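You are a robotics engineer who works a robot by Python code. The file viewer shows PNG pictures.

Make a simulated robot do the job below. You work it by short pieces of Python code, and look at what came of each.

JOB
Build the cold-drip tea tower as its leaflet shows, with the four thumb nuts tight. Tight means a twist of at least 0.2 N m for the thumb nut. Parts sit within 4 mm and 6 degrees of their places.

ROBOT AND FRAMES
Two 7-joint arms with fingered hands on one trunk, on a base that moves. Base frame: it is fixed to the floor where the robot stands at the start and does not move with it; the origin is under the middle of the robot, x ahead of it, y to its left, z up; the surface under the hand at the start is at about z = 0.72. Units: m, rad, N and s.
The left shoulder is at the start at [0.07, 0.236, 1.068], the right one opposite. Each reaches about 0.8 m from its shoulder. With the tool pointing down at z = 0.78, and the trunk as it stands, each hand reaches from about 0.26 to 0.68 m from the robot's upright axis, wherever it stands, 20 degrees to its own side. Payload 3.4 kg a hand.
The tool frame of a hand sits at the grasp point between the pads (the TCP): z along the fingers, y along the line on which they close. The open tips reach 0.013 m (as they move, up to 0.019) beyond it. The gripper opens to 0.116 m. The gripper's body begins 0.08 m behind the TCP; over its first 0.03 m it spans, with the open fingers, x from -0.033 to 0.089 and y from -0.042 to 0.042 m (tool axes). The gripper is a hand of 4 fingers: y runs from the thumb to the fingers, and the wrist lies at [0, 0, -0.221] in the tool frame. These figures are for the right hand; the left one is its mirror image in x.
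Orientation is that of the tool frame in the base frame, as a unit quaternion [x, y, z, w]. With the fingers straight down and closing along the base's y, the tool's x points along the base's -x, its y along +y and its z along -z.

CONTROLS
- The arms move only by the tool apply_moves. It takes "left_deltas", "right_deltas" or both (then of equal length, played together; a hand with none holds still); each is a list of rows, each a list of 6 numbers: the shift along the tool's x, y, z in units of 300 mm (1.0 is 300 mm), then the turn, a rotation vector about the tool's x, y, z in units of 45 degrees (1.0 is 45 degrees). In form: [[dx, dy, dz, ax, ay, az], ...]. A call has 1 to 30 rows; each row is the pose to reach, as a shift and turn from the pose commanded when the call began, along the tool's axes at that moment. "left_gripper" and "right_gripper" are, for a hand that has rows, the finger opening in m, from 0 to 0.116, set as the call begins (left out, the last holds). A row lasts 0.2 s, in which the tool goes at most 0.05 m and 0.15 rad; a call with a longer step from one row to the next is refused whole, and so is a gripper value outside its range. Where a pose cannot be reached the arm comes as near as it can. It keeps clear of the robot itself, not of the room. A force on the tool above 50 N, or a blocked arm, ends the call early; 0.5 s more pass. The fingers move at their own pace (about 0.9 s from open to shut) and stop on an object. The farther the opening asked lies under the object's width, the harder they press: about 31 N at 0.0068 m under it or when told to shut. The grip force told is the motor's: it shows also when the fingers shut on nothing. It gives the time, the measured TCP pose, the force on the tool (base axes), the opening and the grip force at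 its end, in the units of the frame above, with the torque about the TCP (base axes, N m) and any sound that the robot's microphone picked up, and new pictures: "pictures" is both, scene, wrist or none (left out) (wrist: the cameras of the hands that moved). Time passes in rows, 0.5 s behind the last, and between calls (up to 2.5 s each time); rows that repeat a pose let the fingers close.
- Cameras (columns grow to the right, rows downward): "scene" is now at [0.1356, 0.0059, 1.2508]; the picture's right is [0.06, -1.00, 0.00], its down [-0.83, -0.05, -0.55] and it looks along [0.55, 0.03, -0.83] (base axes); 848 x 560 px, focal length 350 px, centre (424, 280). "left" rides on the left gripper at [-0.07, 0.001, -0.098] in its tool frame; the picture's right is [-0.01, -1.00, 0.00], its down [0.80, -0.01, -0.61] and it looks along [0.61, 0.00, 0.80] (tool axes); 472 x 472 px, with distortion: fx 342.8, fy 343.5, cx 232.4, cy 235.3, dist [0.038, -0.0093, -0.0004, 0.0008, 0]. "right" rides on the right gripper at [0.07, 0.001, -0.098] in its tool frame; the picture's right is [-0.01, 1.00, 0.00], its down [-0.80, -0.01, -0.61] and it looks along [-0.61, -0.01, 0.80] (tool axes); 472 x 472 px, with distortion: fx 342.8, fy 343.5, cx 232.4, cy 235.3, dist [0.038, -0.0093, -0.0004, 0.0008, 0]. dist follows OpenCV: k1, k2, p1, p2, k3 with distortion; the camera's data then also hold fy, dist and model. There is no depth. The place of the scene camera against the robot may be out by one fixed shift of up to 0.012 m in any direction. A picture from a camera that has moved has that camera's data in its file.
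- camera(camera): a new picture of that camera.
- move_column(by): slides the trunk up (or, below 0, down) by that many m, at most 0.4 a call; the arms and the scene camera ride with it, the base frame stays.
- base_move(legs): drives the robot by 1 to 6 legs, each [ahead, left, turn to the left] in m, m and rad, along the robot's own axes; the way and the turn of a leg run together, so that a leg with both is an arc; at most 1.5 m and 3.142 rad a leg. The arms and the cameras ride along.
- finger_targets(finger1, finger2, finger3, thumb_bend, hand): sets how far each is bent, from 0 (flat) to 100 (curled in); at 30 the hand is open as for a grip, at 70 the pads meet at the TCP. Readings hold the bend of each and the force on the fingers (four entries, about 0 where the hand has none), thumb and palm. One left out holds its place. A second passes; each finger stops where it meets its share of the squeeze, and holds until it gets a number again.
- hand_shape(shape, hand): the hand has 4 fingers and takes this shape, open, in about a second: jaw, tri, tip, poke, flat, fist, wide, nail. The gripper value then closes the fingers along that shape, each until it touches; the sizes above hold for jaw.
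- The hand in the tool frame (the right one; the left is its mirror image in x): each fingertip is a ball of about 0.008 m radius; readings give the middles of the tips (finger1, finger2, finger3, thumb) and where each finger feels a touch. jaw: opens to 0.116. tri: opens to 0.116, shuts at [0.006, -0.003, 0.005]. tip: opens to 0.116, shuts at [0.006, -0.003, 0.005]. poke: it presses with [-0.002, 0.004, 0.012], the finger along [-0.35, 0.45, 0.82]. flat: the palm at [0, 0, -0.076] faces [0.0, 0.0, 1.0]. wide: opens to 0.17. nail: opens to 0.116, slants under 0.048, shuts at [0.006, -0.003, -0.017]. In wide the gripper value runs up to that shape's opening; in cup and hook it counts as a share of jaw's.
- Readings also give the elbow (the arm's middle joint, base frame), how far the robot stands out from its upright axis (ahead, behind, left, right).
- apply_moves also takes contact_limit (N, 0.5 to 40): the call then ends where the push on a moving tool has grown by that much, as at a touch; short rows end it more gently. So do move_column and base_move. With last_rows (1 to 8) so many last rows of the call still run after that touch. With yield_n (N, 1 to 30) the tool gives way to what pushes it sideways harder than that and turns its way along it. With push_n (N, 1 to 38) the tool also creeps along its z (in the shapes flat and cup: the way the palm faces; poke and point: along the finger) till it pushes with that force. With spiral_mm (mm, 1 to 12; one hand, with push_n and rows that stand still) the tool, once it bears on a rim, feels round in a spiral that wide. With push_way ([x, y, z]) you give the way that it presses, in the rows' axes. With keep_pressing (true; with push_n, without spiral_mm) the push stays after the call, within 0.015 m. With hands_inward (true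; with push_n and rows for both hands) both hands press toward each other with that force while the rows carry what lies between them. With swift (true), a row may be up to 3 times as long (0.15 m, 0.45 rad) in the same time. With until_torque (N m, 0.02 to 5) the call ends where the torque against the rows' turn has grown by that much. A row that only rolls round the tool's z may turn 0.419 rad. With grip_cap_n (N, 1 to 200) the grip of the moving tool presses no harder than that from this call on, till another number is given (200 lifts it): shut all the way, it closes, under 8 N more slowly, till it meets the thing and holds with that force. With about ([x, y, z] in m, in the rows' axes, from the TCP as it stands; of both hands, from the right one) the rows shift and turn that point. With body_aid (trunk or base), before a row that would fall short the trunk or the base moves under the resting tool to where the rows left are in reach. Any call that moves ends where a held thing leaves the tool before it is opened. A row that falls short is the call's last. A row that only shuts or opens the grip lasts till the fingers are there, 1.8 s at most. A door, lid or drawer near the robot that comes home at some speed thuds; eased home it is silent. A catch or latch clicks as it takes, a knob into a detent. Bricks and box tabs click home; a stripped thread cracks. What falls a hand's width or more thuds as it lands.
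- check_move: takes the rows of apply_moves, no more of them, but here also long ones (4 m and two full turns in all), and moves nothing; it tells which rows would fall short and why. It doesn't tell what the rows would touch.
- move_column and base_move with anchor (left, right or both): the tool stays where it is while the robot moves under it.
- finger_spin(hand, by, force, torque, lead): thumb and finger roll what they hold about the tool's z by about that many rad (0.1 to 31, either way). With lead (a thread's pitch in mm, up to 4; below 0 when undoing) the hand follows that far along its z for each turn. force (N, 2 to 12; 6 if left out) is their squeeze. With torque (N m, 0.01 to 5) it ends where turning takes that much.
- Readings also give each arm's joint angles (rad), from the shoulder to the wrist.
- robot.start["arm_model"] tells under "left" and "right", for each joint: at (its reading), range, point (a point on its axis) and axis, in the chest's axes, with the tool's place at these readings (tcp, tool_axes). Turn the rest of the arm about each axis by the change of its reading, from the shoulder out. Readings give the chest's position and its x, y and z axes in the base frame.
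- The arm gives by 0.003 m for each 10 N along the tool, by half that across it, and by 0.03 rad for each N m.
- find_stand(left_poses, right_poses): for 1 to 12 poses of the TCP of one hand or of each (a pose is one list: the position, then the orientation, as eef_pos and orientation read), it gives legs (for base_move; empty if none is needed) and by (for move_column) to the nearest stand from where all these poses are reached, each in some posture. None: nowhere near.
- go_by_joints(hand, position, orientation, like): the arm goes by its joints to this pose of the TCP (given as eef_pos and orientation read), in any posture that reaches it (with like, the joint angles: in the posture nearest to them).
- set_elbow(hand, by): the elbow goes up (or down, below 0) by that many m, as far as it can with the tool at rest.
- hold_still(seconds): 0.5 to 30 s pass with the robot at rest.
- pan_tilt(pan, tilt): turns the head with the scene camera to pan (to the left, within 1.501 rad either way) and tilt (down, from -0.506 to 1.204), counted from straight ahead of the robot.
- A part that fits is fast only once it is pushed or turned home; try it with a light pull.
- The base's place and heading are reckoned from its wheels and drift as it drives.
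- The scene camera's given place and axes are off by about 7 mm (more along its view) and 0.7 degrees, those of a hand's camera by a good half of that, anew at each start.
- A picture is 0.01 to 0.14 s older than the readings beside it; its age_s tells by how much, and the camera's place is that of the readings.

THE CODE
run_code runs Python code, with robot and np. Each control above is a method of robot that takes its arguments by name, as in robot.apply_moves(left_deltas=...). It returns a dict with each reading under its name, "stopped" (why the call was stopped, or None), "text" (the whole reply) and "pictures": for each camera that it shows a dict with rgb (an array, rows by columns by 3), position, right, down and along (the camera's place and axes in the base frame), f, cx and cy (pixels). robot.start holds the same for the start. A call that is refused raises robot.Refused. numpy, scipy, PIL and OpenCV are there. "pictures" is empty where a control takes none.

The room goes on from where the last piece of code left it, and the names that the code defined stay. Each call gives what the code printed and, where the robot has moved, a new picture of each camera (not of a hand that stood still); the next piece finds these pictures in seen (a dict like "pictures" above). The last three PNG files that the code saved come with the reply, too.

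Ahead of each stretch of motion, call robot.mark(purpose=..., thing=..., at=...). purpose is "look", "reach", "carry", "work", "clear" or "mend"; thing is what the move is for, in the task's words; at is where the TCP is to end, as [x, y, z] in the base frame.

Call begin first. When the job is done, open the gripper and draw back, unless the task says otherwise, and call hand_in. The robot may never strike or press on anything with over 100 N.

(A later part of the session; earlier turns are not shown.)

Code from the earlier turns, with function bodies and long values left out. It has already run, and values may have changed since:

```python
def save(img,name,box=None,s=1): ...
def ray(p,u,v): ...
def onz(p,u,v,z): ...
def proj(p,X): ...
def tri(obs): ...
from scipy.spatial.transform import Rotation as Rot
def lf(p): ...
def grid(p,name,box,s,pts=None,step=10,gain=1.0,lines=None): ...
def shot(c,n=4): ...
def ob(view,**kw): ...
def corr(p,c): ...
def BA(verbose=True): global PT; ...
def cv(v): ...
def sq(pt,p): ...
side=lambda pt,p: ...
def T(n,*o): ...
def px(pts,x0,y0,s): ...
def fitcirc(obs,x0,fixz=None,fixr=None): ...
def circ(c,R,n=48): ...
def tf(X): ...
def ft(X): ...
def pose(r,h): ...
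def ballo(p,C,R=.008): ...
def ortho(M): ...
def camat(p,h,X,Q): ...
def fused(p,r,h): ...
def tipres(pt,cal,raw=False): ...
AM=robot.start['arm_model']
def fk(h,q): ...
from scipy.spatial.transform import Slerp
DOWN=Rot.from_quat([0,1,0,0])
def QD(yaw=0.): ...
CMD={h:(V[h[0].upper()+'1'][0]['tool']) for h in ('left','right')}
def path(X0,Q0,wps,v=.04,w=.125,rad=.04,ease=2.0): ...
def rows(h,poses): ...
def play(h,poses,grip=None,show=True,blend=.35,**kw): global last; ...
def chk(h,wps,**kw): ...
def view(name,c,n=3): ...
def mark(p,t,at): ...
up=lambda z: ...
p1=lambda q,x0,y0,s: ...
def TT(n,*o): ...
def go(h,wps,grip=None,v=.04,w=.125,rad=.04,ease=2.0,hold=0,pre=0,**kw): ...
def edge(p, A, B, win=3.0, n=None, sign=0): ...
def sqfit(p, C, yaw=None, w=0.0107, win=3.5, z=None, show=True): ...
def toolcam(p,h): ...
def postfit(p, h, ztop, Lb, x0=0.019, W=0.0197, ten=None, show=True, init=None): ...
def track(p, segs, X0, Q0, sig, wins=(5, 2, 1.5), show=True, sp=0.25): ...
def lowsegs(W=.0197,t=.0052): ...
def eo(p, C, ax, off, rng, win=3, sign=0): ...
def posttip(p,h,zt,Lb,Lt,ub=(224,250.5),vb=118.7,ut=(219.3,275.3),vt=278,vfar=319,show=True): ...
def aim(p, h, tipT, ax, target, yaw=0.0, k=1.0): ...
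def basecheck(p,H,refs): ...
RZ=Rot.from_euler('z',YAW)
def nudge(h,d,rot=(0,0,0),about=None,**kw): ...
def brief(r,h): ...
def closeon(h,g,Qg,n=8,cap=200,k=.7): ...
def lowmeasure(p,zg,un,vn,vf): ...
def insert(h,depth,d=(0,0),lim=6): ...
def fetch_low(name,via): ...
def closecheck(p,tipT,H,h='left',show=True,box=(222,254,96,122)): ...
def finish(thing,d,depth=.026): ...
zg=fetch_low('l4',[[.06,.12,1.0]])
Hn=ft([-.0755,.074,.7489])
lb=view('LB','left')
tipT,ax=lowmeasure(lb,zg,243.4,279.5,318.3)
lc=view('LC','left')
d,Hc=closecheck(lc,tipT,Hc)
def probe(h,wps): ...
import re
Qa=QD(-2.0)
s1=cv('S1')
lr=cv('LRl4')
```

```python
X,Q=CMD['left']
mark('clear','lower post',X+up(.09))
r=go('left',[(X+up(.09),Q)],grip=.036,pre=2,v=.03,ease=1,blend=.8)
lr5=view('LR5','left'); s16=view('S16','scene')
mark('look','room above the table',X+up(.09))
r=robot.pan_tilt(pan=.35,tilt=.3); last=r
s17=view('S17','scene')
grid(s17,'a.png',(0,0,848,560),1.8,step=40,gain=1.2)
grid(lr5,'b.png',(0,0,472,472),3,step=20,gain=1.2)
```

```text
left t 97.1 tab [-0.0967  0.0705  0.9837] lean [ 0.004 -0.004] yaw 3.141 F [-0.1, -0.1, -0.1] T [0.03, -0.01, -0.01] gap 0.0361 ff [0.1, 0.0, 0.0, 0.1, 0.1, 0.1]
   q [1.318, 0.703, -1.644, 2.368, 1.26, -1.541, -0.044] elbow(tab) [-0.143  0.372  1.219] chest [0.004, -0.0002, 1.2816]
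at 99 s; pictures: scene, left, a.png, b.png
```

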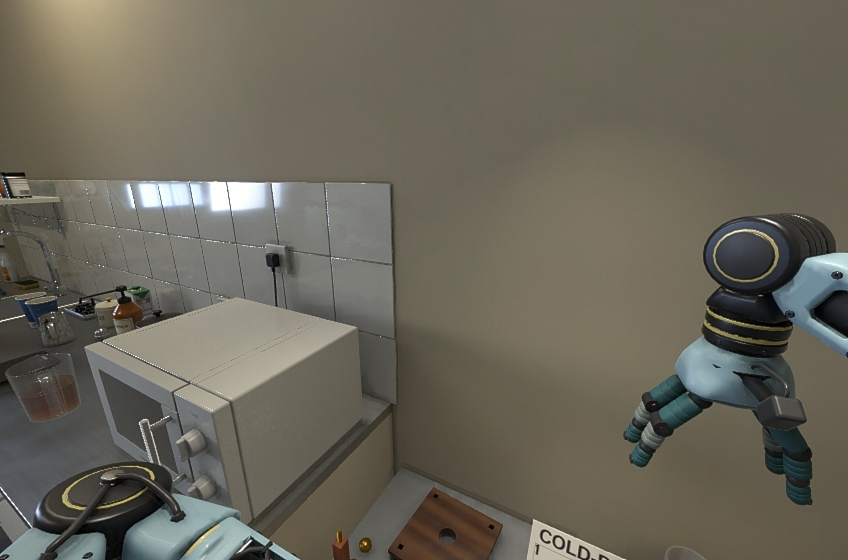

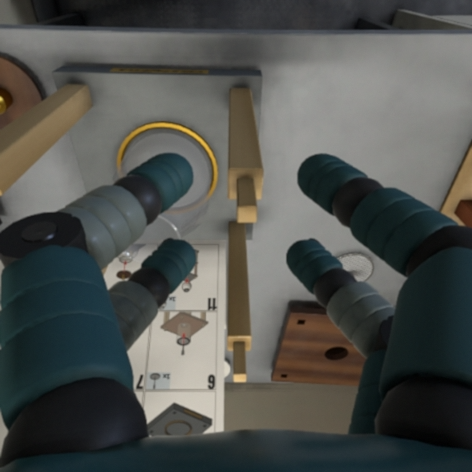

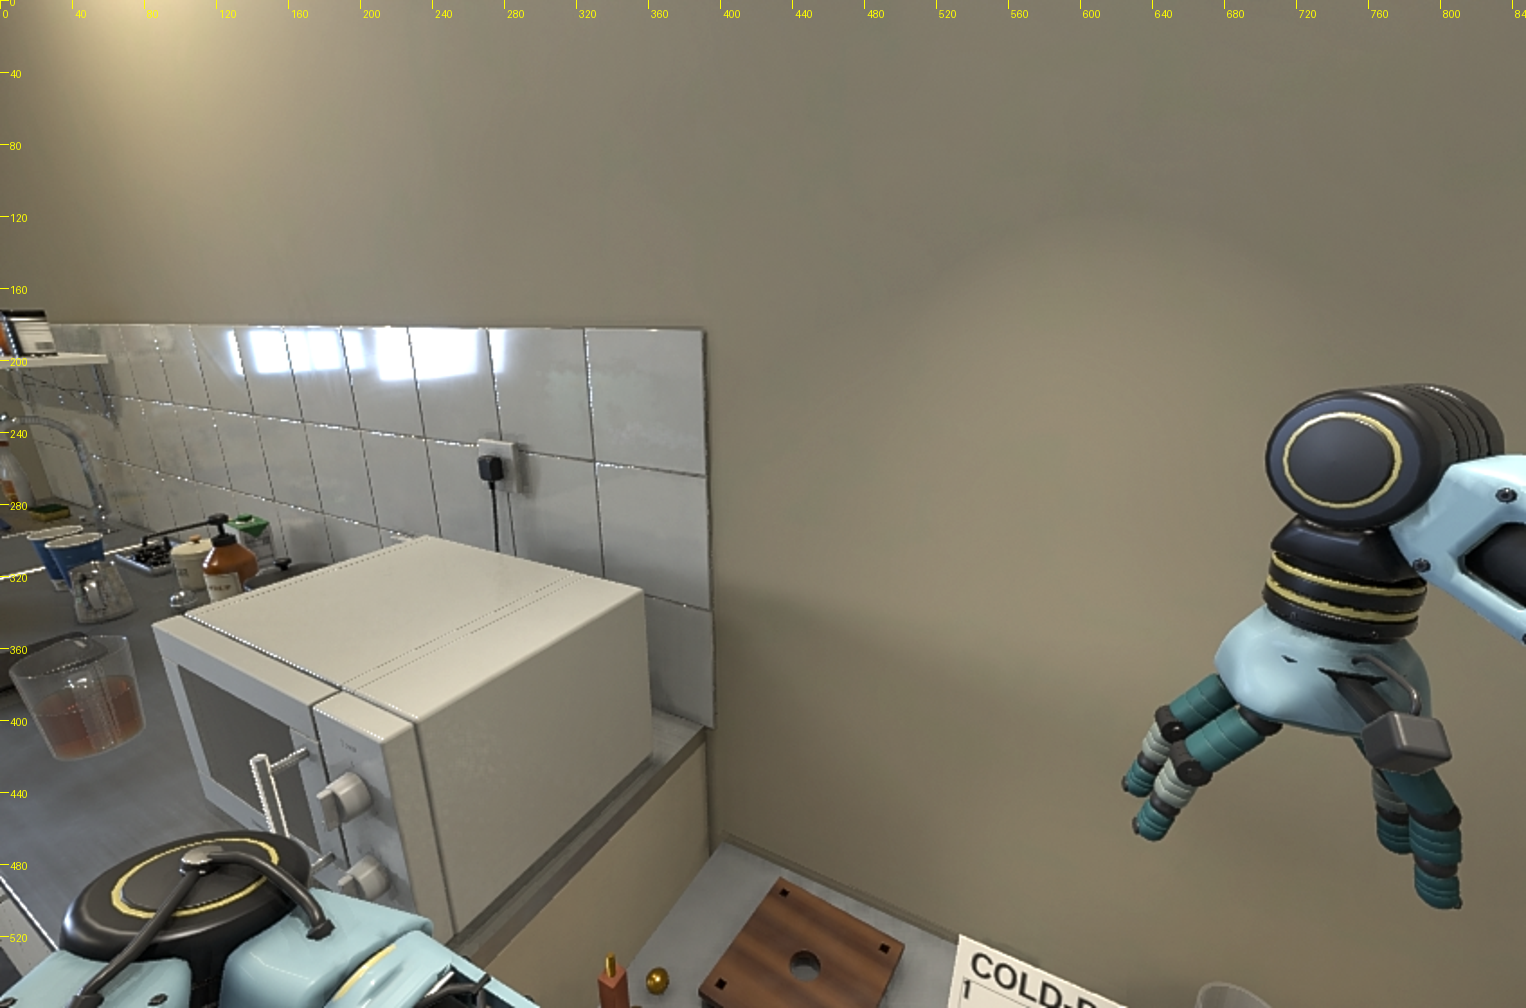

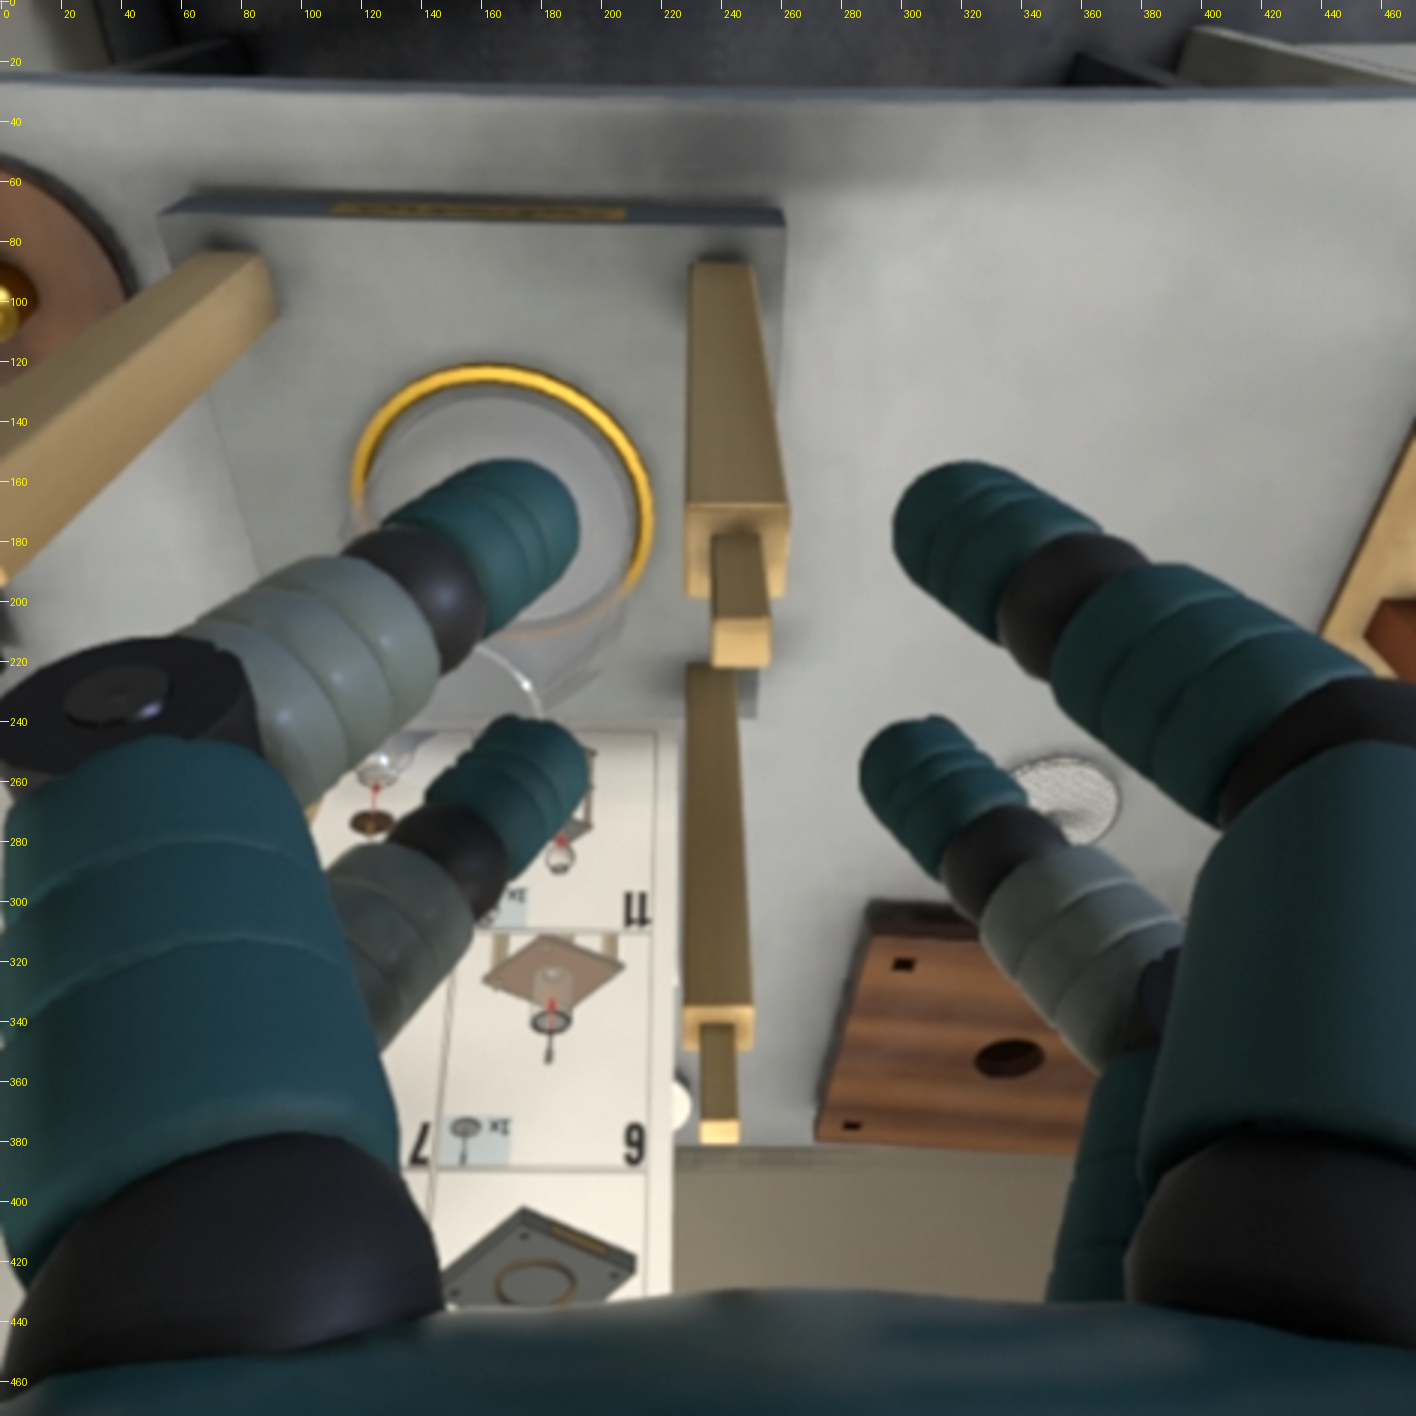

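```python
def onb(p,u,v,b):
    o,d=ray(p,u,v); o=tf(o); d=RZ.inv().apply(d); return o+d*(b-o[1])/d[1]
s1=cv('S1')
print(tf(onz(s1,166,275,.92)),tf(onz(s1,254.5,163,.92)))
for b in(.51,.53): print(onb(s17,213,411,b),onb(s17,357,327,b),onb(s17,362,422,b))
def sdbox(P,lo,hi):
    q=np.maximum(np.array(lo)-P,P-np.array(hi)); return np.linalg.norm(np.maximum(q,0),axis=-1)+np.minimum(q.max(-1),0)
LEAN=np.arctan2(.153,.263)
def env(P,tower):
    P=np.atleast_2d(P); D={}
    D['wallF']=.485-P[:,0]; D['wallR']=P[:,1]+.403
    D['counter']=sdbox(P,[-.125,.492,0],[.5,2,.92]); D['micro']=sdbox(P,[.03,.52,.9],[.42,1,1.165])
    D['table']=sdbox(P,[-.123,-.385,.69],[.475,.46,.722])
    if tower.get('u',True): D['uposts']=sdbox(P,[-.08,.343,.72],[.128,.363,.945])
    q=P-[.111,0,.722]; L=np.stack([q[:,0]*np.cos(LEAN)-q[:,2]*np.sin(LEAN),q[:,1],q[:,0]*np.sin(LEAN)+q[:,2]*np.cos(LEAN)],1)
    D['leaflet']=sdbox(L,[0,-.36,0],[.004,.063,.304])
    D['tower']=sdbox(P,[-.095,-.095,.72],[.095,.095,tower['h']])
    if 'c' in tower: D['glass']=sdbox(P,[-.05,-.05,.72],[.05,.05,tower['c']])
    return D
def shoulder(st,h):
    a,b,th,z=st; s=1 if h=='left' else -1
    return np.array([a+.07*np.cos(th)-s*.236*np.sin(th),b+.07*np.sin(th)+s*.236*np.cos(th),z])
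def elbow(S,W,h,sw):
    d=W-S; L=np.linalg.norm(d); d=d/L; x=(.275**2-.305**2+L*L)/(2*L); r=np.sqrt(max(.275**2-x*x,0))
    o=np.cross([0,0,1.],d); o/=np.linalg.norm(o); u=np.cross(d,o); o=o*(1 if h=='left' else -1)
    return S+d*x+r*(o*np.cos(sw)+u*np.sin(sw)),L
def seg(A,B,n=10): return A+np.linspace(0,1,n)[:,None]*(B-A)
def armclear(st,h,W,tower,sws=(-.3,.2),skip=()):
    S=shoulder(st,h); out={}
    for sw in sws:
        E,L=elbow(S,W,h,sw); P=np.vstack([seg(S,E),seg(E,W)]); R_=np.concatenate([np.linspace(.07,.07,10),[.07,.065,.055,.05,.045,.045,.045,.045,.045,.045]])
        for k,v in env(P,tower).items():
            if k not in skip: out[k]=min(out.get(k,9),(v-R_).min())
    out['reach']=(.568-L)+.02; out['near']=L-.215
    return out
def bodyclear(st,tower):
    a,b,th,z=st; R2=Rot.from_euler('z',th); g=np.array([[x,y,zz] for x in(-.1,0,.07,.13) for y in np.linspace(-.17,.17,9) for zz in(-.16,-.08,0,.1)])
    P=R2.apply(g)+[a,b,z]; out={'chest_'+k:v.min() for k,v in env(P,tower).items()}
    legs=R2.inv().apply(np.array([[-.07,.39,0],[-.07,-.32,0],[-.11,.49,0]])-[a,b,0])
    out['legs']=(sdbox(legs,[-.17,-.15,-1],[.15,.15,1])-.09-.03).min()
    B=R2.apply([[x,y,0] for x in(-.17,.15) for y in(-.15,.15)])+[a,b,0]; out['basewall']=(B[:,1]+.39-.09).min()
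    C=R2.apply([[-.09,y,0] for y in(-.11,.11)])+[a,b,0]; out['column']=(-.123-C[:,0]).min()
    return out
def wr(X,tilt=0,az=0): return np.array(X)+.221*np.array([-np.sin(tilt)*np.cos(az),-np.sin(tilt)*np.sin(az),np.cos(tilt)])
def worst(o): k=min(o,key=o.get); return k,round(float(o[k]),3)
def parkedR(st,tower):
    a,b,th,z=st; R2=Rot.from_euler('z',th); E=R2.apply([.33,-.305,.05])+[a,b,z]; W=R2.apply([.55,-.136,.177])+[a,b,z]; T_=W-[0,0,.22]
    P=np.vstack([seg(shoulder(st,'right'),E),seg(E,W),seg(W,T_)]); return {'R_'+k:(v-.075).min() for k,v in env(P,tower).items()}
def evalB(st,show=False):
    t1={'h':.945}; t2={'h':.945,'c':1.06}; res={}
    def best(X,tilts,azs,tw):
        c=[(min((o:=armclear(st,'left',wr(X,t,az),tw)).values())-.02*t,t,az,o) for t in tilts for az in azs]; return max(c,key=lambda x:x[0])
    S=shoulder(st,'left'); azto=lambda X:np.arctan2(X[1]-S[1],X[0]-S[0])
    res['body']=(bodyclear(st,t2),); res['R']=(parkedR(st,t2),)
    res['plate']=(armclear(st,'left',wr([.32,.19,.748]),t1),); res['plateup']=(armclear(st,'left',wr([.27,.19,.9]),t1),)
    res['place']=(armclear(st,'left',wr([0,-.057,.93]),t1),)
    for n,X,ts in(('cyl',[.39,-.185,.865],(.3,.45,.6)),('disc',[.41,.031,.745],(0,.3,.6)),('nut',[.393,-.0565,.735],(.3,.5,.7))):
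        b=best(X,ts,(azto(X),azto(X)-.4,azto(X)-.7),t2); res[n]=(b[3],b[1],round(b[2],2))
    res['filter']=(armclear(st,'left',wr([.163,.237,.81]),t2),); res['top']=(armclear(st,'left',wr([0,0,1.05]),t2),)
    if show:
        for k,v in res.items(): print('  ',k,worst(v[0]),v[1:],'reach',v[0].get('reach'))
    return min(min(v[0].values()) for v in res.values())
import itertools
out=[]
for st in itertools.product((-.28,-.24,-.20),(.0,.05,.1,.14),(-.75,-.6,-.45,-.3),(1.2,1.25,1.3)):
    out.append((evalB(st),st))
out.sort(reverse=True)
for o in out[:5]: print(o); evalB(o[1],True)
```

```text
[0.0428 0.5289 0.92  ] [0.3848 0.521  0.92  ]
[0.032  0.51   1.1869] [0.3769 0.51   1.1882] [0.3727 0.51   0.9242]
[0.0417 0.53   1.1731] [0.4003 0.53   1.1744] [0.396  0.53   0.8999]
(np.float64(-0.01505940128344118), (-0.24, 0.05, -0.3, 1.25))
   body ('chest_glass', 0.061) () reach None
   R ('R_wallR', -0.011) () reach None
   plate ('uposts', 0.062) () reach 0.07574002784038501
   plateup ('micro', 0.024) () reach 0.18768523462398204
   place ('near', 0.128) () reach 0.2449379264538328
   cyl ('reach', 0.015) (0.6, np.float64(-0.73)) reach 0.014853498411455873
   disc ('reach', 0.036) (0.6, np.float64(-0.81)) reach 0.03614440242104132
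   nut ('reach', -0.008) (0.7, np.float64(-1.26)) reach -0.008364898510139013
   filter ('micro', -0.015) () reach 0.24269268355933823
   top ('near', 0.061) () reach 0.3122492708051019
(np.float64(-0.017887485492777612), (-0.28, 0.1, -0.6, 1.25))
   body ('legs', 0.088) () reach None
   R ('R_wallR', -0.01) () reach None
   plate ('uposts', 0.061) () reach 0.08752392851852807
   plateup ('micro', 0.017) () reach 0.20101264904131824
   place ('near', 0.124) () reach 0.24855998548536343
   cyl ('reach', 0.025) (0.6, np.float64(-0.74)) reach 0.024535409187315654
   disc ('reach', 0.047) (0.6, np.float64(-0.82)) reach 0.046562854531370865
   nut ('reach', 0.001) (0.7, np.float64(-1.27)) reach 0.0011087416945039057
   filter ('micro', -0.018) () reach 0.25365954031333454
   top ('near', 0.056) () reach 0.31686988177655534
(np.float64(-0.01827507471869868), (-0.24, 0.1, -0.6, 1.3))
   body ('legs', 0.065) () reach None
   R ('R_wallR', -0.01) () reach None
   plate ('micro', 0.082) () reach 0.08804137424510826
   plateup ('micro', 0.009) () reach 0.21646058197923276
   place ('near', 0.134) () reach 0.23856924463509346
   cyl ('leaflet', 0.028) (0.6, np.float64(-0.79)) reach 0.0305617723266076
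   disc ('reach', 0.042) (0.6, np.float64(-0.85)) reach 0.04217692210424205
   nut ('leaflet', -0.003) (0.7, np.float64(-1.01)) reach 0.01551292944571912
   filter ('micro', -0.018) () reach 0.24503371546946015
   top ('near', 0.047) () reach 0.3264777823032018
(np.float64(-0.018798741839896733), (-0.2, 0.05, -0.3, 1.3))
   body ('legs', 0.065) () reach None
   R ('R_wallR', -0.011) () reach None
   plate ('reach', 0.077) () reach 0.07737334096441949
   plateup ('micro', 0.015) () reach 0.20409738576179784
   place ('near', 0.136) () reach 0.2366869029673597
   cyl ('reach', 0.022) (0.6, np.float64(-0.77)) reach 0.02169751314280442
   disc ('reach', 0.033) (0.6, np.float64(-0.84)) reach 0.03283620963988186
   nut ('reach', -0.019) (0.3, np.float64(-1.0)) reach -0.018798741839896733
   filter ('micro', -0.011) () reach 0.23596811418804572
   top ('near', 0.049) () reach 0.32386410601285653
(np.float64(-0.019069450869258025), (-0.28, 0.1, -0.6, 1.3))
   body ('legs', 0.088) () reach None
   R ('R_wallR', -0.01) () reach None
   plate ('reach', 0.058) () reach 0.05783370710169865
   plateup ('micro', 0.025) () reach 0.18160215330046595
   place ('near', 0.142) () reach 0.23076125146661833
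   cyl ('reach', 0.005) (0.6, np.float64(-0.74)) reach 0.004688395443565679
   disc ('reach', 0.015) (0.6, np.float64(-0.82)) reach 0.015362011910043032
   nut ('leaflet', -0.019) (0.7, np.float64(-0.97)) reach -0.008661567403785115
   filter ('micro', 0.0) () reach 0.2189694552161152
   top ('near', 0.057) () reach 0.3161332293054941
at 99 s; pictures: none, as the robot has not moved
```

```python
LO={h:np.array(AM[h]['range'])[:,0] for h in AM}; HI={h:np.array(AM[h]['range'])[:,1] for h in AM}
def rv(a,t):
    K=np.array([[0,-a[2],a[1]],[a[2],0,-a[0]],[-a[1],a[0],0]]); return np.eye(3)+np.sin(t)*K+(1-np.cos(t))*K@K
AMN={h:(np.array(AM[h]['point']),np.array(AM[h]['axis'])/np.linalg.norm(AM[h]['axis'],axis=1)[:,None],np.array(AM[h]['at']),np.array(AM[h]['tcp']),ortho(np.array(AM[h]['tool_axes']).T)) for h in AM}
def fk(h,q):
    Pm,Am,at,tcp,TA=AMN[h]; R_=np.eye(3); t=np.zeros(3); pts=[]; axs=[]
    for i in range(7):
        p=Pm[i];a=Am[i]; pts.append(R_@p+t); axs.append(R_@a); Ri=rv(a,q[i]-at[i]); t=R_@(p-Ri@p)+t; R_=R_@Ri
    return R_@tcp+t,R_@TA,np.array(pts),np.array(axs)
def ikstep(h,q,X,M,Wt=np.ones(7),qn=None,kn=0,it=6):
    q=np.array(q,float)
    for k in range(it):
        x,m,pts,axs=fk(h,q); e=np.concatenate([X-x,Rot.from_matrix(M@m.T).as_rotvec()*.3])
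        J=np.vstack([np.cross(axs,x-pts).T,axs.T*.3]); w=Wt.copy()
        for rep in range(2):
            Jw=J*w; G=w[:,None]*(Jw.T@np.linalg.inv(Jw@Jw.T+1e-5*np.eye(6))); dq=G@e
            if qn is not None and k==0: dq+=(np.eye(7)-G@J)@(kn*(qn-q)*(w>0))
            bad=((q+dq<LO[h])|(q+dq>HI[h]))&(w>0)
            if not bad.any(): break
            w=w*~bad
        q=np.clip(q+np.clip(dq,-.3,.3),LO[h],HI[h])
    x,m,pts,_=fk(h,q); return q,np.linalg.norm(X-x),Rot.from_matrix(M@m.T).magnitude(),pts
def swiv(h,q):
    _,_,p,_=fk(h,q); S,E,W=p[1],p[3],p[5]; d=(W-S)/np.linalg.norm(W-S); o=np.cross([0,0,1.],d); o/=np.linalg.norm(o); u=np.cross(d,o); o*=1 if h=='left' else -1
    return np.arctan2((E-S)@u,(E-S)@o)
LOG=[[1.904,1.19,-1.407,1.726,1.784,-2.014,2.164],[1.262,.892,-1.738,1.724,1.29,-1.203,2.321],[1.178,.806,-1.785,1.58,1.253,-1.087,2.302],[1.19,.295,-1.766,1.682,1.161,-1.326,2.896],[1.243,.33,-1.707,1.784,1.21,-1.401,2.934],
[1.449,1.637,-1.705,1.997,1.471,-1.33,-1.346],[1.278,1.574,-1.826,1.925,1.363,-1.054,-1.312],[1.3,1.805,-1.59,2.522,1.374,-1.356,-.981],[1.208,.131,-1.628,1.981,1.197,-1.618,.133],[1.126,.115,-1.768,1.88,1.065,-1.489,.105],[1.208,.122,-1.634,1.986,1.194,-1.618,.14],[1.115,1.391,-1.559,1.735,1.403,-1.147,-1.342],[1.318,.021,-1.599,1.407,1.321,-1.497,-.321],[1.222,1.175,-1.606,1.485,1.457,-1.201,-1.386],[1.274,.475,-1.637,1.669,1.279,-1.4,-.492],[1.203,.927,-1.538,1.127,1.478,-1.236,-1.508],[1.23,.691,-1.782,2.26,1.087,-1.417,-.086],[1.318,.703,-1.644,2.368,1.26,-1.541,-.044]]
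def simto(h,q,X,M,n=20,**kw):
    x0,m0,_,_=fk(h,q); sl=Slerp([0,1],Rot.from_matrix([m0,M]))
    for t in np.linspace(0,1,n+1)[1:]: q,e1,e2,_=ikstep(h,q,x0+(X-x0)*t,sl(t).as_matrix(),it=2,**kw)
    return q
for a,b in zip(LOG[:-1],LOG[1:]):
    X,M,_,_=fk('left',b); q=simto('left',a,X,M); print('%.2f -> real %.2f  sim %.2f'%(swiv('left',a),swiv('left',b),swiv('left',q)))
```

```text
-0.20 -> real 0.10  sim 0.12
0.10 -> real 0.14  sim 0.13
0.14 -> real -0.11  sim -0.12
-0.11 -> real -0.12  sim -0.11
-0.12 -> real 0.13  sim -3.01
0.13 -> real 0.31  sim 0.30
0.31 -> real 0.12  sim 0.09
0.12 -> real -0.27  sim -0.06
-0.27 -> real -0.26  sim -0.27
-0.26 -> real -0.27  sim -0.26
-0.27 -> real 0.21  sim 0.24
0.21 -> real -0.15  sim -0.25
-0.15 -> real 0.16  sim 0.17
0.16 -> real -0.08  sim -0.10
-0.08 -> real 0.10  sim 0.13
0.10 -> real -0.11  sim -0.21
-0.11 -> real -0.12  sim -0.11
at 99 s; pictures: none, as the robot has not moved
```

```python
mark('reach','middle plate',ft([.275,.25,.748]))
r=robot.finger_targets(hand='left',finger1=38,finger2=100,finger3=38,thumb_bend=38); last=r
brief(r,'left'); print(r['left_fingertips'],r['left_bend'])
```

```text
left t 99.9 tab [-0.0968  0.0706  0.9835] lean [ 0.002 -0.004] yaw 3.141 F [0.6, 0.6, 0.3] T [-0.04, 0.0, 0.01] gap 0.0928 ff [0.1, 0.0, 0.0, 0.0, 0.1, 0.1]
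   q [1.318, 0.702, -1.646, 2.367, 1.26, -1.541, -0.044] elbow(tab) [-0.141  0.372  1.222] chest [0.004, 0.0, 1.2816]
[[-0.0193, 0.0544, 0.0047], [0.0182, -0.0189, -0.0208], [0.0182, -0.0538, 0.005], [-0.0186, -0.0539, 0.0055]] [38.0, 90.0, 38.0, 38.0]
at 100 s; pictures: scene, left
```

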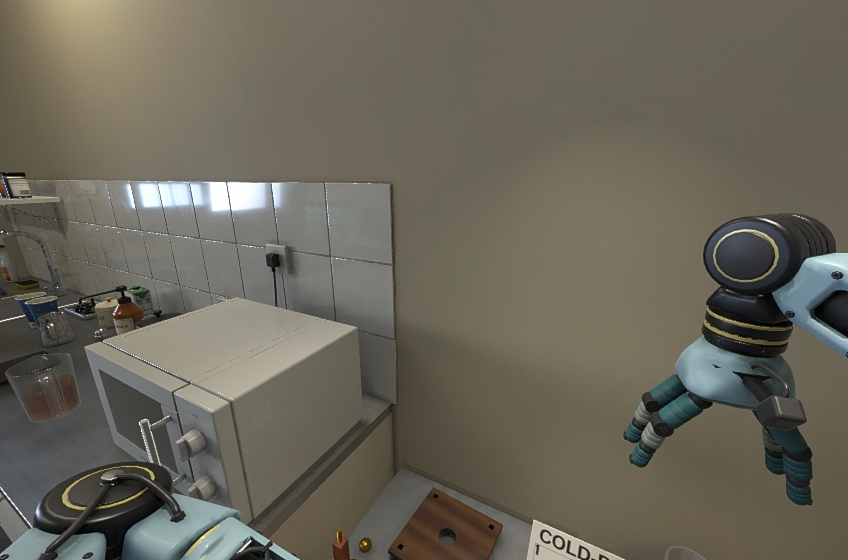

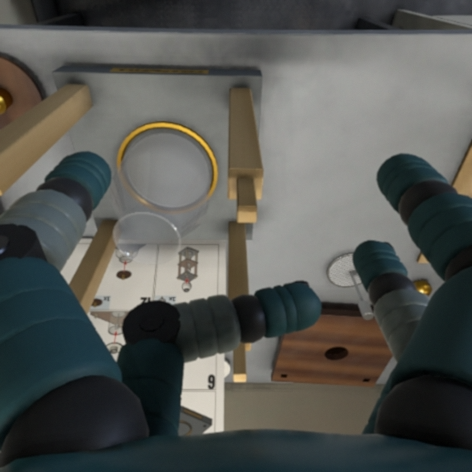

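```python
def QT(yaw=0,tilt=0,az=0):
    # table frame: hand down with this yaw, fingers leaning by tilt toward azimuth az
    return Rot.from_rotvec(-tilt*np.array([-np.sin(az),np.cos(az),0]))*Rot.from_euler('z',yaw)*DOWN
def handpts(h,X,M):
    s=1 if h=='right' else -1
    return X+np.array([[0,0,-.16],[0,.02,-.1],[0,-.02,-.1],[s*.072,0,-.105],[s*.045,0,-.135]])@M.T,np.array([.04,.036,.036,.022,.02])
def sim(h,st,q,wps,tower,show=True,label='',v=.03,other=None):
    R2=Rot.from_euler('z',st[2]).as_matrix(); o=np.array([st[0]+.003,st[1],st[3]]); off=np.array([.0037,0,0])
    x,m,_,_=fk(h,q); ps=path(R2@(x+off)+o,Rot.from_matrix(R2@m),wps,v=v,w=.12,ease=0); out={}; err=0; jl=9
    for X,Q in ps:
        q,e1,e2,pts=ikstep(h,q,R2.T@(X-o)-off,R2.T@Q.as_matrix(),it=3); err=max(err,e1,e2*.1); jl=min(jl,np.minimum(q-LO[h],HI[h]-q).min())
        S,E,W=pts[[1,3,5]]@R2.T+o; hp,hr=handpts(h,X,Q.as_matrix())
        P=np.vstack([seg(S,E),seg(E,W),hp]); R_=np.concatenate([np.full(10,.07),[.07,.065,.055,.05,.045,.045,.045,.045,.045,.045],hr])
        for k,d in env(P,tower).items():
            out[k]=min(out.get(k,9),(d-R_).min())
        loc=(P[16:]-o)@R2; out['chest']=min(out.get('chest',9),(sdbox(loc,[-.1,-.16,-.15],[.125,.16,.3])-R_[16:]).min())
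        if other is not None: out['arm']=min(out.get('arm',9),(np.linalg.norm(P[:,None]-other[None],axis=2)-R_[:,None]-.06).min())
    if show: print(label,'err %.3f jl %.2f sw %.2f'%(err,jl,swiv(h,q)),'E',E.round(2),'q',q.round(2),{k:round(float(v),3) for k,v in out.items() if v<.06})
    return q
def armpts(h,st,q):
    R2=Rot.from_euler('z',st[2]).as_matrix(); x,m,pts,_=fk(h,q); o=np.array([st[0],st[1],st[3]]); S,E,W=pts[[1,3,5]]@R2.T+o
    return np.vstack([seg(S,E),seg(E,W),seg(W,R2@x+o)])
def setsw(h,q,sw):
    X,M,_,_=fk(h,q); q=np.array(q,float)
    for i in range(200):
        x,m,pts,axs=fk(h,q); J=np.vstack([np.cross(axs,x-pts).T,axs.T]); n=np.linalg.svd(J)[2][-1]
        s0=swiv(h,q); g=(swiv(h,q+1e-4*n)-s0)/1e-4
        if abs(sw-s0)<.01: break
        q,_,_,_=ikstep(h,q+n*np.clip((sw-s0)/g,-.05,.05),X,M,it=2)
    return q
qL=np.array(last['left_joint angles']); qR=np.array(last['right_joint angles']); print(swiv('right',qR))
t1={'h':.94}; t2={'h':.94,'c':1.04}; pi=np.pi
for st in [(-.25,.04,0,1.28),(-.26,.02,0,1.25),(-.26,.03,.1,1.25),(-.25,0.,-.1,1.28)]:
    print(st,worst(bodyclear(st,t2)))
    yp=-pi/2-.074+.21
    q=sim('left',st,qL,[([.15,.2,1.0],QT(-2.2)),([.275,.25,.85],QT(yp)),([.275,.25,.748],None)],t1,label=' plate')
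    q=sim('left',st,q,[([.275,.25,.85],None),([.22,.22,1.0],None),([.0,.057,1.0],QT(yp-pi/2)),([.0,.057,.925],None)],t1,label=' place')
    q=sim('left',st,q,[([0,.057,1.0],None),([.144,.237,.95],QT(-pi+.01)),([.144,.237,.81],None)],t1,label=' filter')
    o=armpts('left',st,q)
    q=sim('left',st,q,[([.144,.237,1.14],None),([-.019,0,1.14],None),([-.019,0,1.02],None)],t1,label=' filterplace')
    q=sim('right',st,qR,[([.37,-.185,1.05],QT(0,.25,0)),([.39,-.185,.95],None),([.39,-.185,.865],None)],t1,label=' cyl',other=o)
    q=sim('right',st,q,[([.39,-.185,1.15],None),([.25,-.03,1.15],QT(.4,.25,.4)),([0.1,0.01,1.1],QT(.8,.25,.8)),([0,0,1.08],None),([0,0,1.01],None)],t1,label=' cylplace',other=o)
```

```text
-0.2780572239139109
(-0.25, 0.04, 0, 1.28) ('legs', 0.082)
 plate err 0.000 jl 0.17 sw -0.04 E [0.04 0.36 1.13] q [ 0.96  0.4  -1.56  0.86  1.27 -1.04  0.67] {'micro': 0.011}
 place err 0.000 jl 0.21 sw -0.20 E [0.07 0.35 1.18] q [ 1.21  0.38 -1.79  2.21  1.09 -1.49  0.45] {'micro': 0.019, 'tower': 0.049, 'chest': 0.046}
 filter err 0.000 jl 0.19 sw 0.09 E [-0.    0.46  1.18] q [ 1.1   0.84 -1.81  1.78  1.09 -1.09 -0.46] {'micro': -0.001, 'uposts': 0.051, 'chest': 0.047}
 filterplace err 0.000 jl 0.24 sw 0.12 E [0.09 0.28 1.29] q [ 1.63  0.11 -1.73  2.18  1.53 -1.41  0.51] {'micro': -0.001, 'uposts': 0.051, 'chest': 0.009}
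 cyl err 0.000 jl 0.05 sw -0.16 E [ 0.06 -0.28  1.17] q [ 1.12  0.42 -1.4   0.85  1.15 -1.07 -1.09] {'wallR': -0.006, 'leaflet': 0.005}
 cylplace err 0.030 jl 0.06 sw -0.71 E [ 0.   -0.29  1.09] q [ 0.74  0.43 -1.24  2.43  0.82 -1.94 -0.72] {'wallR': 0.003, 'leaflet': 0.005, 'chest': 0.034}
(-0.26, 0.02, 0, 1.25) ('legs', 0.074)
 plate err 0.000 jl 0.16 sw -0.01 E [0.03 0.36 1.12] q [ 1.02  0.49 -1.56  0.94  1.3  -1.09  0.66] {'micro': 0.015}
 place err 0.000 jl 0.16 sw -0.17 E [0.05 0.36 1.17] q [ 1.27  0.48 -1.73  2.29  1.17 -1.53  0.41] {'micro': 0.023, 'tower': 0.049, 'chest': 0.043}
 filter err 0.000 jl 0.14 sw 0.07 E [-0.02  0.46  1.17] q [ 1.12  0.92 -1.74  1.84  1.14 -1.15 -0.53] {'micro': 0.011, 'uposts': 0.051, 'chest': 0.042}
 filterplace err 0.000 jl 0.19 sw 0.11 E [0.08 0.28 1.27] q [ 1.67  0.21 -1.66  2.24  1.6  -1.46  0.46] {'micro': 0.011, 'uposts': 0.051, 'chest': 0.019}
 cyl err 0.000 jl 0.06 sw -0.18 E [ 0.06 -0.29  1.15] q [ 1.18  0.38 -1.4   0.85  1.16 -1.13 -1.06] {'wallR': -0.008, 'leaflet': 0.005}
 cylplace err 0.004 jl 0.01 sw -0.25 E [ 0.05 -0.32  1.18] q [ 1.27  0.5  -1.49  2.5   1.14 -1.65 -0.42] {'wallR': 0.008, 'leaflet': 0.005, 'chest': 0.043}
(-0.26, 0.03, 0.1, 1.25) ('legs', 0.084)
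 plate err 0.000 jl 0.18 sw -0.10 E [0.01 0.33 1.11] q [ 1.03  0.25 -1.54  0.71  1.3  -1.11  0.55] {'micro': 0.017}
 place err 0.000 jl 0.27 sw -0.17 E [0.03 0.36 1.17] q [ 1.27  0.33 -1.73  2.19  1.2  -1.53  0.35] {'micro': 0.028, 'tower': 0.049, 'chest': 0.044}
 filter err 0.000 jl 0.26 sw 0.01 E [-0.03  0.45  1.15] q [ 1.13  0.75 -1.73  1.73  1.16 -1.19 -0.57] {'micro': 0.016, 'uposts': 0.051, 'chest': 0.043}
 filterplace err 0.000 jl 0.19 sw 0.11 E [0.06 0.29 1.27] q [ 1.65  0.08 -1.65  2.13  1.61 -1.47  0.38] {'micro': 0.016, 'uposts': 0.051, 'chest': 0.015}
 cyl err 0.000 jl 0.04 sw -0.13 E [ 0.07 -0.31  1.16] q [ 1.14  0.62 -1.38  1.06  1.16 -1.13 -0.99] {'wallR': -0.017, 'leaflet': 0.005}
 cylplace err 0.041 jl 0.00 sw -0.73 E [ 0.03 -0.26  1.07] q [ 0.76  0.39 -1.11  2.44  0.92 -2.01 -0.63] {'wallR': -0.004, 'leaflet': 0.005, 'chest': 0.032}
(-0.25, 0.0, -0.1, 1.28) ('legs', 0.042)
 plate err 0.000 jl 0.14 sw 0.12 E [0.05 0.36 1.15] q [ 0.95  0.67 -1.6   1.04  1.33 -0.97  0.68] {'micro': 0.034}
 place err 0.000 jl 0.02 sw -0.19 E [0.07 0.35 1.19] q [ 1.19  0.66 -1.82  2.4   1.02 -1.48  0.47] {'micro': 0.039, 'tower': 0.049, 'chest': 0.041}
 filter err 0.000 jl 0.00 sw 0.21 E [-0.    0.44  1.2 ] q [ 1.09  1.09 -1.84  1.88  1.09 -1.01 -0.5 ] {'micro': 0.023, 'uposts': 0.051, 'chest': 0.042}
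 filterplace err 0.000 jl 0.07 sw 0.11 E [0.11 0.27 1.29] q [ 1.63  0.35 -1.76  2.39  1.49 -1.41  0.58] {'micro': 0.025, 'uposts': 0.051, 'chest': 0.008}
 cyl err 0.000 jl 0.06 sw -0.23 E [ 0.05 -0.25  1.18] q [ 1.17  0.04 -1.42  0.46  1.18 -1.04 -1.2 ] {'wallR': -0.015, 'leaflet': 0.005}
 cylplace err 0.000 jl 0.10 sw -0.22 E [ 0.04 -0.33  1.2 ] q [ 1.28  0.33 -1.63  2.39  1.05 -1.56 -0.43] {'wallR': 0.003, 'leaflet': 0.005, 'chest': 0.038}
at 100 s; pictures: none, as the robot has not moved
```

```python
st0=(-.369,-.057,.151,1.2816)
qR2=sim('right',st0,qR,[(tf([.53,0.0,1.24]),None)],t1,label='R shift')
def planL(st,sw,zs=(None,)*4):
    print(st,worst(bodyclear(st,t2)))
    o=armpts('right',st,qR2); print(' Rwall',round(o[:,1].min()+.403-.07,3),o[-1].round(2))
    yp=-pi/2-.074-.21
    q=setsw('left',qL,sw)
    q=sim('left',st,q,[([.15,.15,1.0],QT(-2.6)),([.275,.25,.85],QT(yp)),([.275,.25,.748],None)],t1,label=' plate',other=o)
    q=sim('left',st,q,[([.275,.25,.85],None),([.24,.2,1.0],None),([.12,.05,1.0],None),([-.057,0,1.0],None),([-.057,0,.925],None)],t1,label=' place',other=o) if 0 else sim('left',st,q,[([.275,.25,.85],None),([.24,.2,1.0],None),([.12,.05,1.0],QT(yp-1)),([0,.057,1.0],QT(yp-pi/2)),([0,.057,.925],None)],t1,label=' place',other=o)
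    q=sim('left',st,q,[([0,.057,1.0],None),([.15,0,1.1],QT(-2,.2,-.9)),([.35,-.14,1.1],QT(-.9,.5,-.9)),([.39,-.185,.95],None),([.39,-.185,.865],None)],t1,label=' cyl',other=o)
    q=sim('left',st,q,[([.39,-.185,1.14],None),([.2,-.05,1.14],QT(-1.8,.5,-1.8)),([0,0,1.1],QT(-2.6,.5,-2.6)),([0,0,1.01],None)],t1,label=' cylplace',other=o)
    q=sim('left',st,q,[([0,0,1.1],None),([.15,.15,1.05],QT(-2)),([.163,.237,.9],None),([.163,.237,.81],None)],t2,label=' filter',other=o)
    q=sim('left',st,q,[([.163,.237,.9],None),([.17,.12,1.13],None),([0,0,1.14],None),([0,0,1.02],None)],t2,label=' filterplace',other=o)
    q=sim('left',st,q,[([0,0,1.1],None),([.25,.15,1.05],QT(-1.5,.3,-1)),([.40,.08,.87],QT(-1,.45,-1)),([.41,.031,.745],None)],t2,label=' disc',other=o)
    q=sim('left',st,q,[([.40,.03,.82],QT(-1.3,.65,-1.3)),([.393,-.0565,.735],None)],t2,label=' nut',other=o)
for st in [(-.25,.09,-.68,1.28),(-.23,.07,-.6,1.28),(-.24,.12,-.8,1.28)]: planL(st,.45)
```

```text
R shift err 0.000 jl 0.00 sw -0.21 E [-0.01 -0.21  1.35] q [ 1.77 -0.   -1.23  0.91  1.52 -1.96 -0.64] {'wallR': 0.038}
(-0.25, 0.09, -0.68, 1.28) ('legs', 0.076)
 Rwall 0.051 [ 0.16 -0.24  1.24]
 plate err 0.026 jl 0.00 sw 0.91 E [0.19 0.36 1.24] q [ 1.44  1.22 -2.56  1.59  1.44 -0.46  0.86] {'micro': 0.002}
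 place err 0.032 jl 0.00 sw 0.69 E [0.19 0.12 1.36] q [ 1.97  0.29 -2.53  2.49  1.15 -0.77  0.99] {'micro': 0.027, 'tower': 0.049, 'chest': 0.026}
 cyl err 0.029 jl 0.01 sw 0.81 E [0.2  0.11 1.24] q [ 1.52  0.28 -2.45  0.93  1.88 -0.39  2.04] {'leaflet': 0.038, 'chest': 0.021}
 cylplace err 0.009 jl 0.00 sw 0.47 E [0.21 0.28 1.37] q [ 2.18  0.89 -2.51  2.51  1.82 -0.59  0.86] {'leaflet': 0.041}
 filter err 0.036 jl 0.00 sw 0.55 E [0.13 0.44 1.26] q [ 1.55  1.62 -2.55  2.16  0.87 -0.8   1.09] {'micro': -0.019, 'glass': 0.05}
 filterplace err 0.010 jl 0.00 sw 0.71 E [0.17 0.16 1.44] q [ 2.27  0.39 -2.25  2.51  1.74 -0.86  2.08] {'micro': 0.025, 'glass': 0.044}
 disc err 0.025 jl 0.00 sw 0.65 E [0.21 0.25 1.17] q [ 1.12  0.77 -2.11  0.97  2.03 -0.25  1.23] {'wallF': 0.043, 'micro': -0.002, 'leaflet': 0.05}
 nut err 0.000 jl 0.54 sw 0.13 E [0.17 0.21 1.11] q [ 0.81  0.56 -1.49  0.62  2.32 -0.42  0.3 ] {'wallF': 0.046, 'table': 0.057, 'leaflet': 0.018}
(-0.23, 0.07, -0.6, 1.28) ('legs', 0.084)
 Rwall 0.043 [ 0.2  -0.23  1.24]
 plate err 0.022 jl 0.00 sw 0.89 E [0.2  0.36 1.24] q [ 1.44  1.18 -2.56  1.62  1.38 -0.47  0.9 ] {'micro': 0.015}
 place err 0.033 jl 0.00 sw 0.93 E [0.15 0.07 1.4 ] q [ 2.1  -0.01 -2.55  2.5   1.1  -0.57  1.21] {'micro': 0.028, 'tower': 0.049, 'chest': 0.013}
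 cyl err 0.031 jl 0.00 sw 0.89 E [0.2  0.1  1.26] q [ 1.56  0.19 -2.53  1.    1.86 -0.34  2.13] {'leaflet': 0.038, 'chest': 0.007, 'arm': 0.043}
 cylplace err 0.017 jl 0.02 sw 0.61 E [0.21 0.25 1.39] q [ 2.21  0.69 -2.53  2.49  1.96 -0.47  0.77] {'leaflet': 0.041, 'arm': 0.051}
 filter err 0.041 jl 0.00 sw 0.55 E [0.13 0.44 1.26] q [ 1.54  1.56 -2.55  2.18  0.83 -0.8   1.1 ] {'micro': -0.019, 'glass': 0.047}
 filterplace err 0.018 jl 0.02 sw 1.39 E [0.03 0.11 1.52] q [ 2.75 -0.14 -2.36  2.49  2.59 -0.34  1.48] {'micro': 0.023, 'glass': 0.044, 'chest': 0.038}
 disc err 0.094 jl 0.00 sw 0.66 E [0.22 0.25 1.18] q [ 1.16  0.72 -2.17  1.04  1.92 -0.23  1.34] {'wallF': 0.043, 'micro': -0.006, 'leaflet': 0.05, 'chest': 0.036}
 nut err 0.000 jl 0.51 sw 0.13 E [0.18 0.22 1.11] q [ 0.82  0.55 -1.54  0.72  2.24 -0.38  0.38] {'wallF': 0.046, 'table': 0.057, 'leaflet': 0.022}
(-0.24, 0.12, -0.8, 1.28) ('legs', 0.04)
 Rwall 0.069 [ 0.12 -0.26  1.24]
 plate err 0.046 jl 0.00 sw 0.91 E [0.22 0.37 1.25] q [ 1.41  1.35 -2.55  1.68  1.27 -0.46  1.05] {'micro': -0.021}
 place err 0.031 jl 0.01 sw 0.81 E [0.18 0.08 1.38] q [ 2.05  0.18 -2.56  2.5   1.13 -0.67  1.22] {'micro': 0.027, 'tower': 0.049, 'chest': 0.026}
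 cyl err 0.030 jl 0.00 sw 0.82 E [0.22 0.11 1.26] q [ 1.56  0.39 -2.47  1.05  1.68 -0.37  2.29] {'leaflet': 0.038, 'chest': 0.022}
 cylplace err 0.024 jl 0.05 sw 0.48 E [0.24 0.25 1.36] q [ 2.15  0.88 -2.51  2.46  1.83 -0.56  0.93] {'leaflet': 0.041}
 filter err 0.055 jl 0.00 sw 0.60 E [0.16 0.44 1.26] q [ 1.45  1.7  -2.52  2.22  0.76 -0.79  1.23] {'micro': -0.03, 'glass': 0.045}
 filterplace err 0.029 jl 0.00 sw 1.31 E [0.05 0.12 1.52] q [ 2.69 -0.03 -2.46  2.5   2.37 -0.37  1.76] {'micro': 0.012, 'glass': 0.044, 'chest': 0.046}
 disc err 0.073 jl 0.00 sw 0.80 E [0.24 0.25 1.19] q [ 1.2   0.86 -2.28  1.12  1.83 -0.13  1.58] {'wallF': 0.043, 'micro': -0.004, 'leaflet': 0.05, 'chest': 0.055}
 nut err 0.000 jl 0.43 sw 0.20 E [0.2  0.24 1.12] q [ 0.75  0.73 -1.48  0.83  2.22 -0.3   0.49] {'wallF': 0.046, 'table': 0.057, 'leaflet': 0.03}
at 100 s; pictures: none, as the robot has not moved
```

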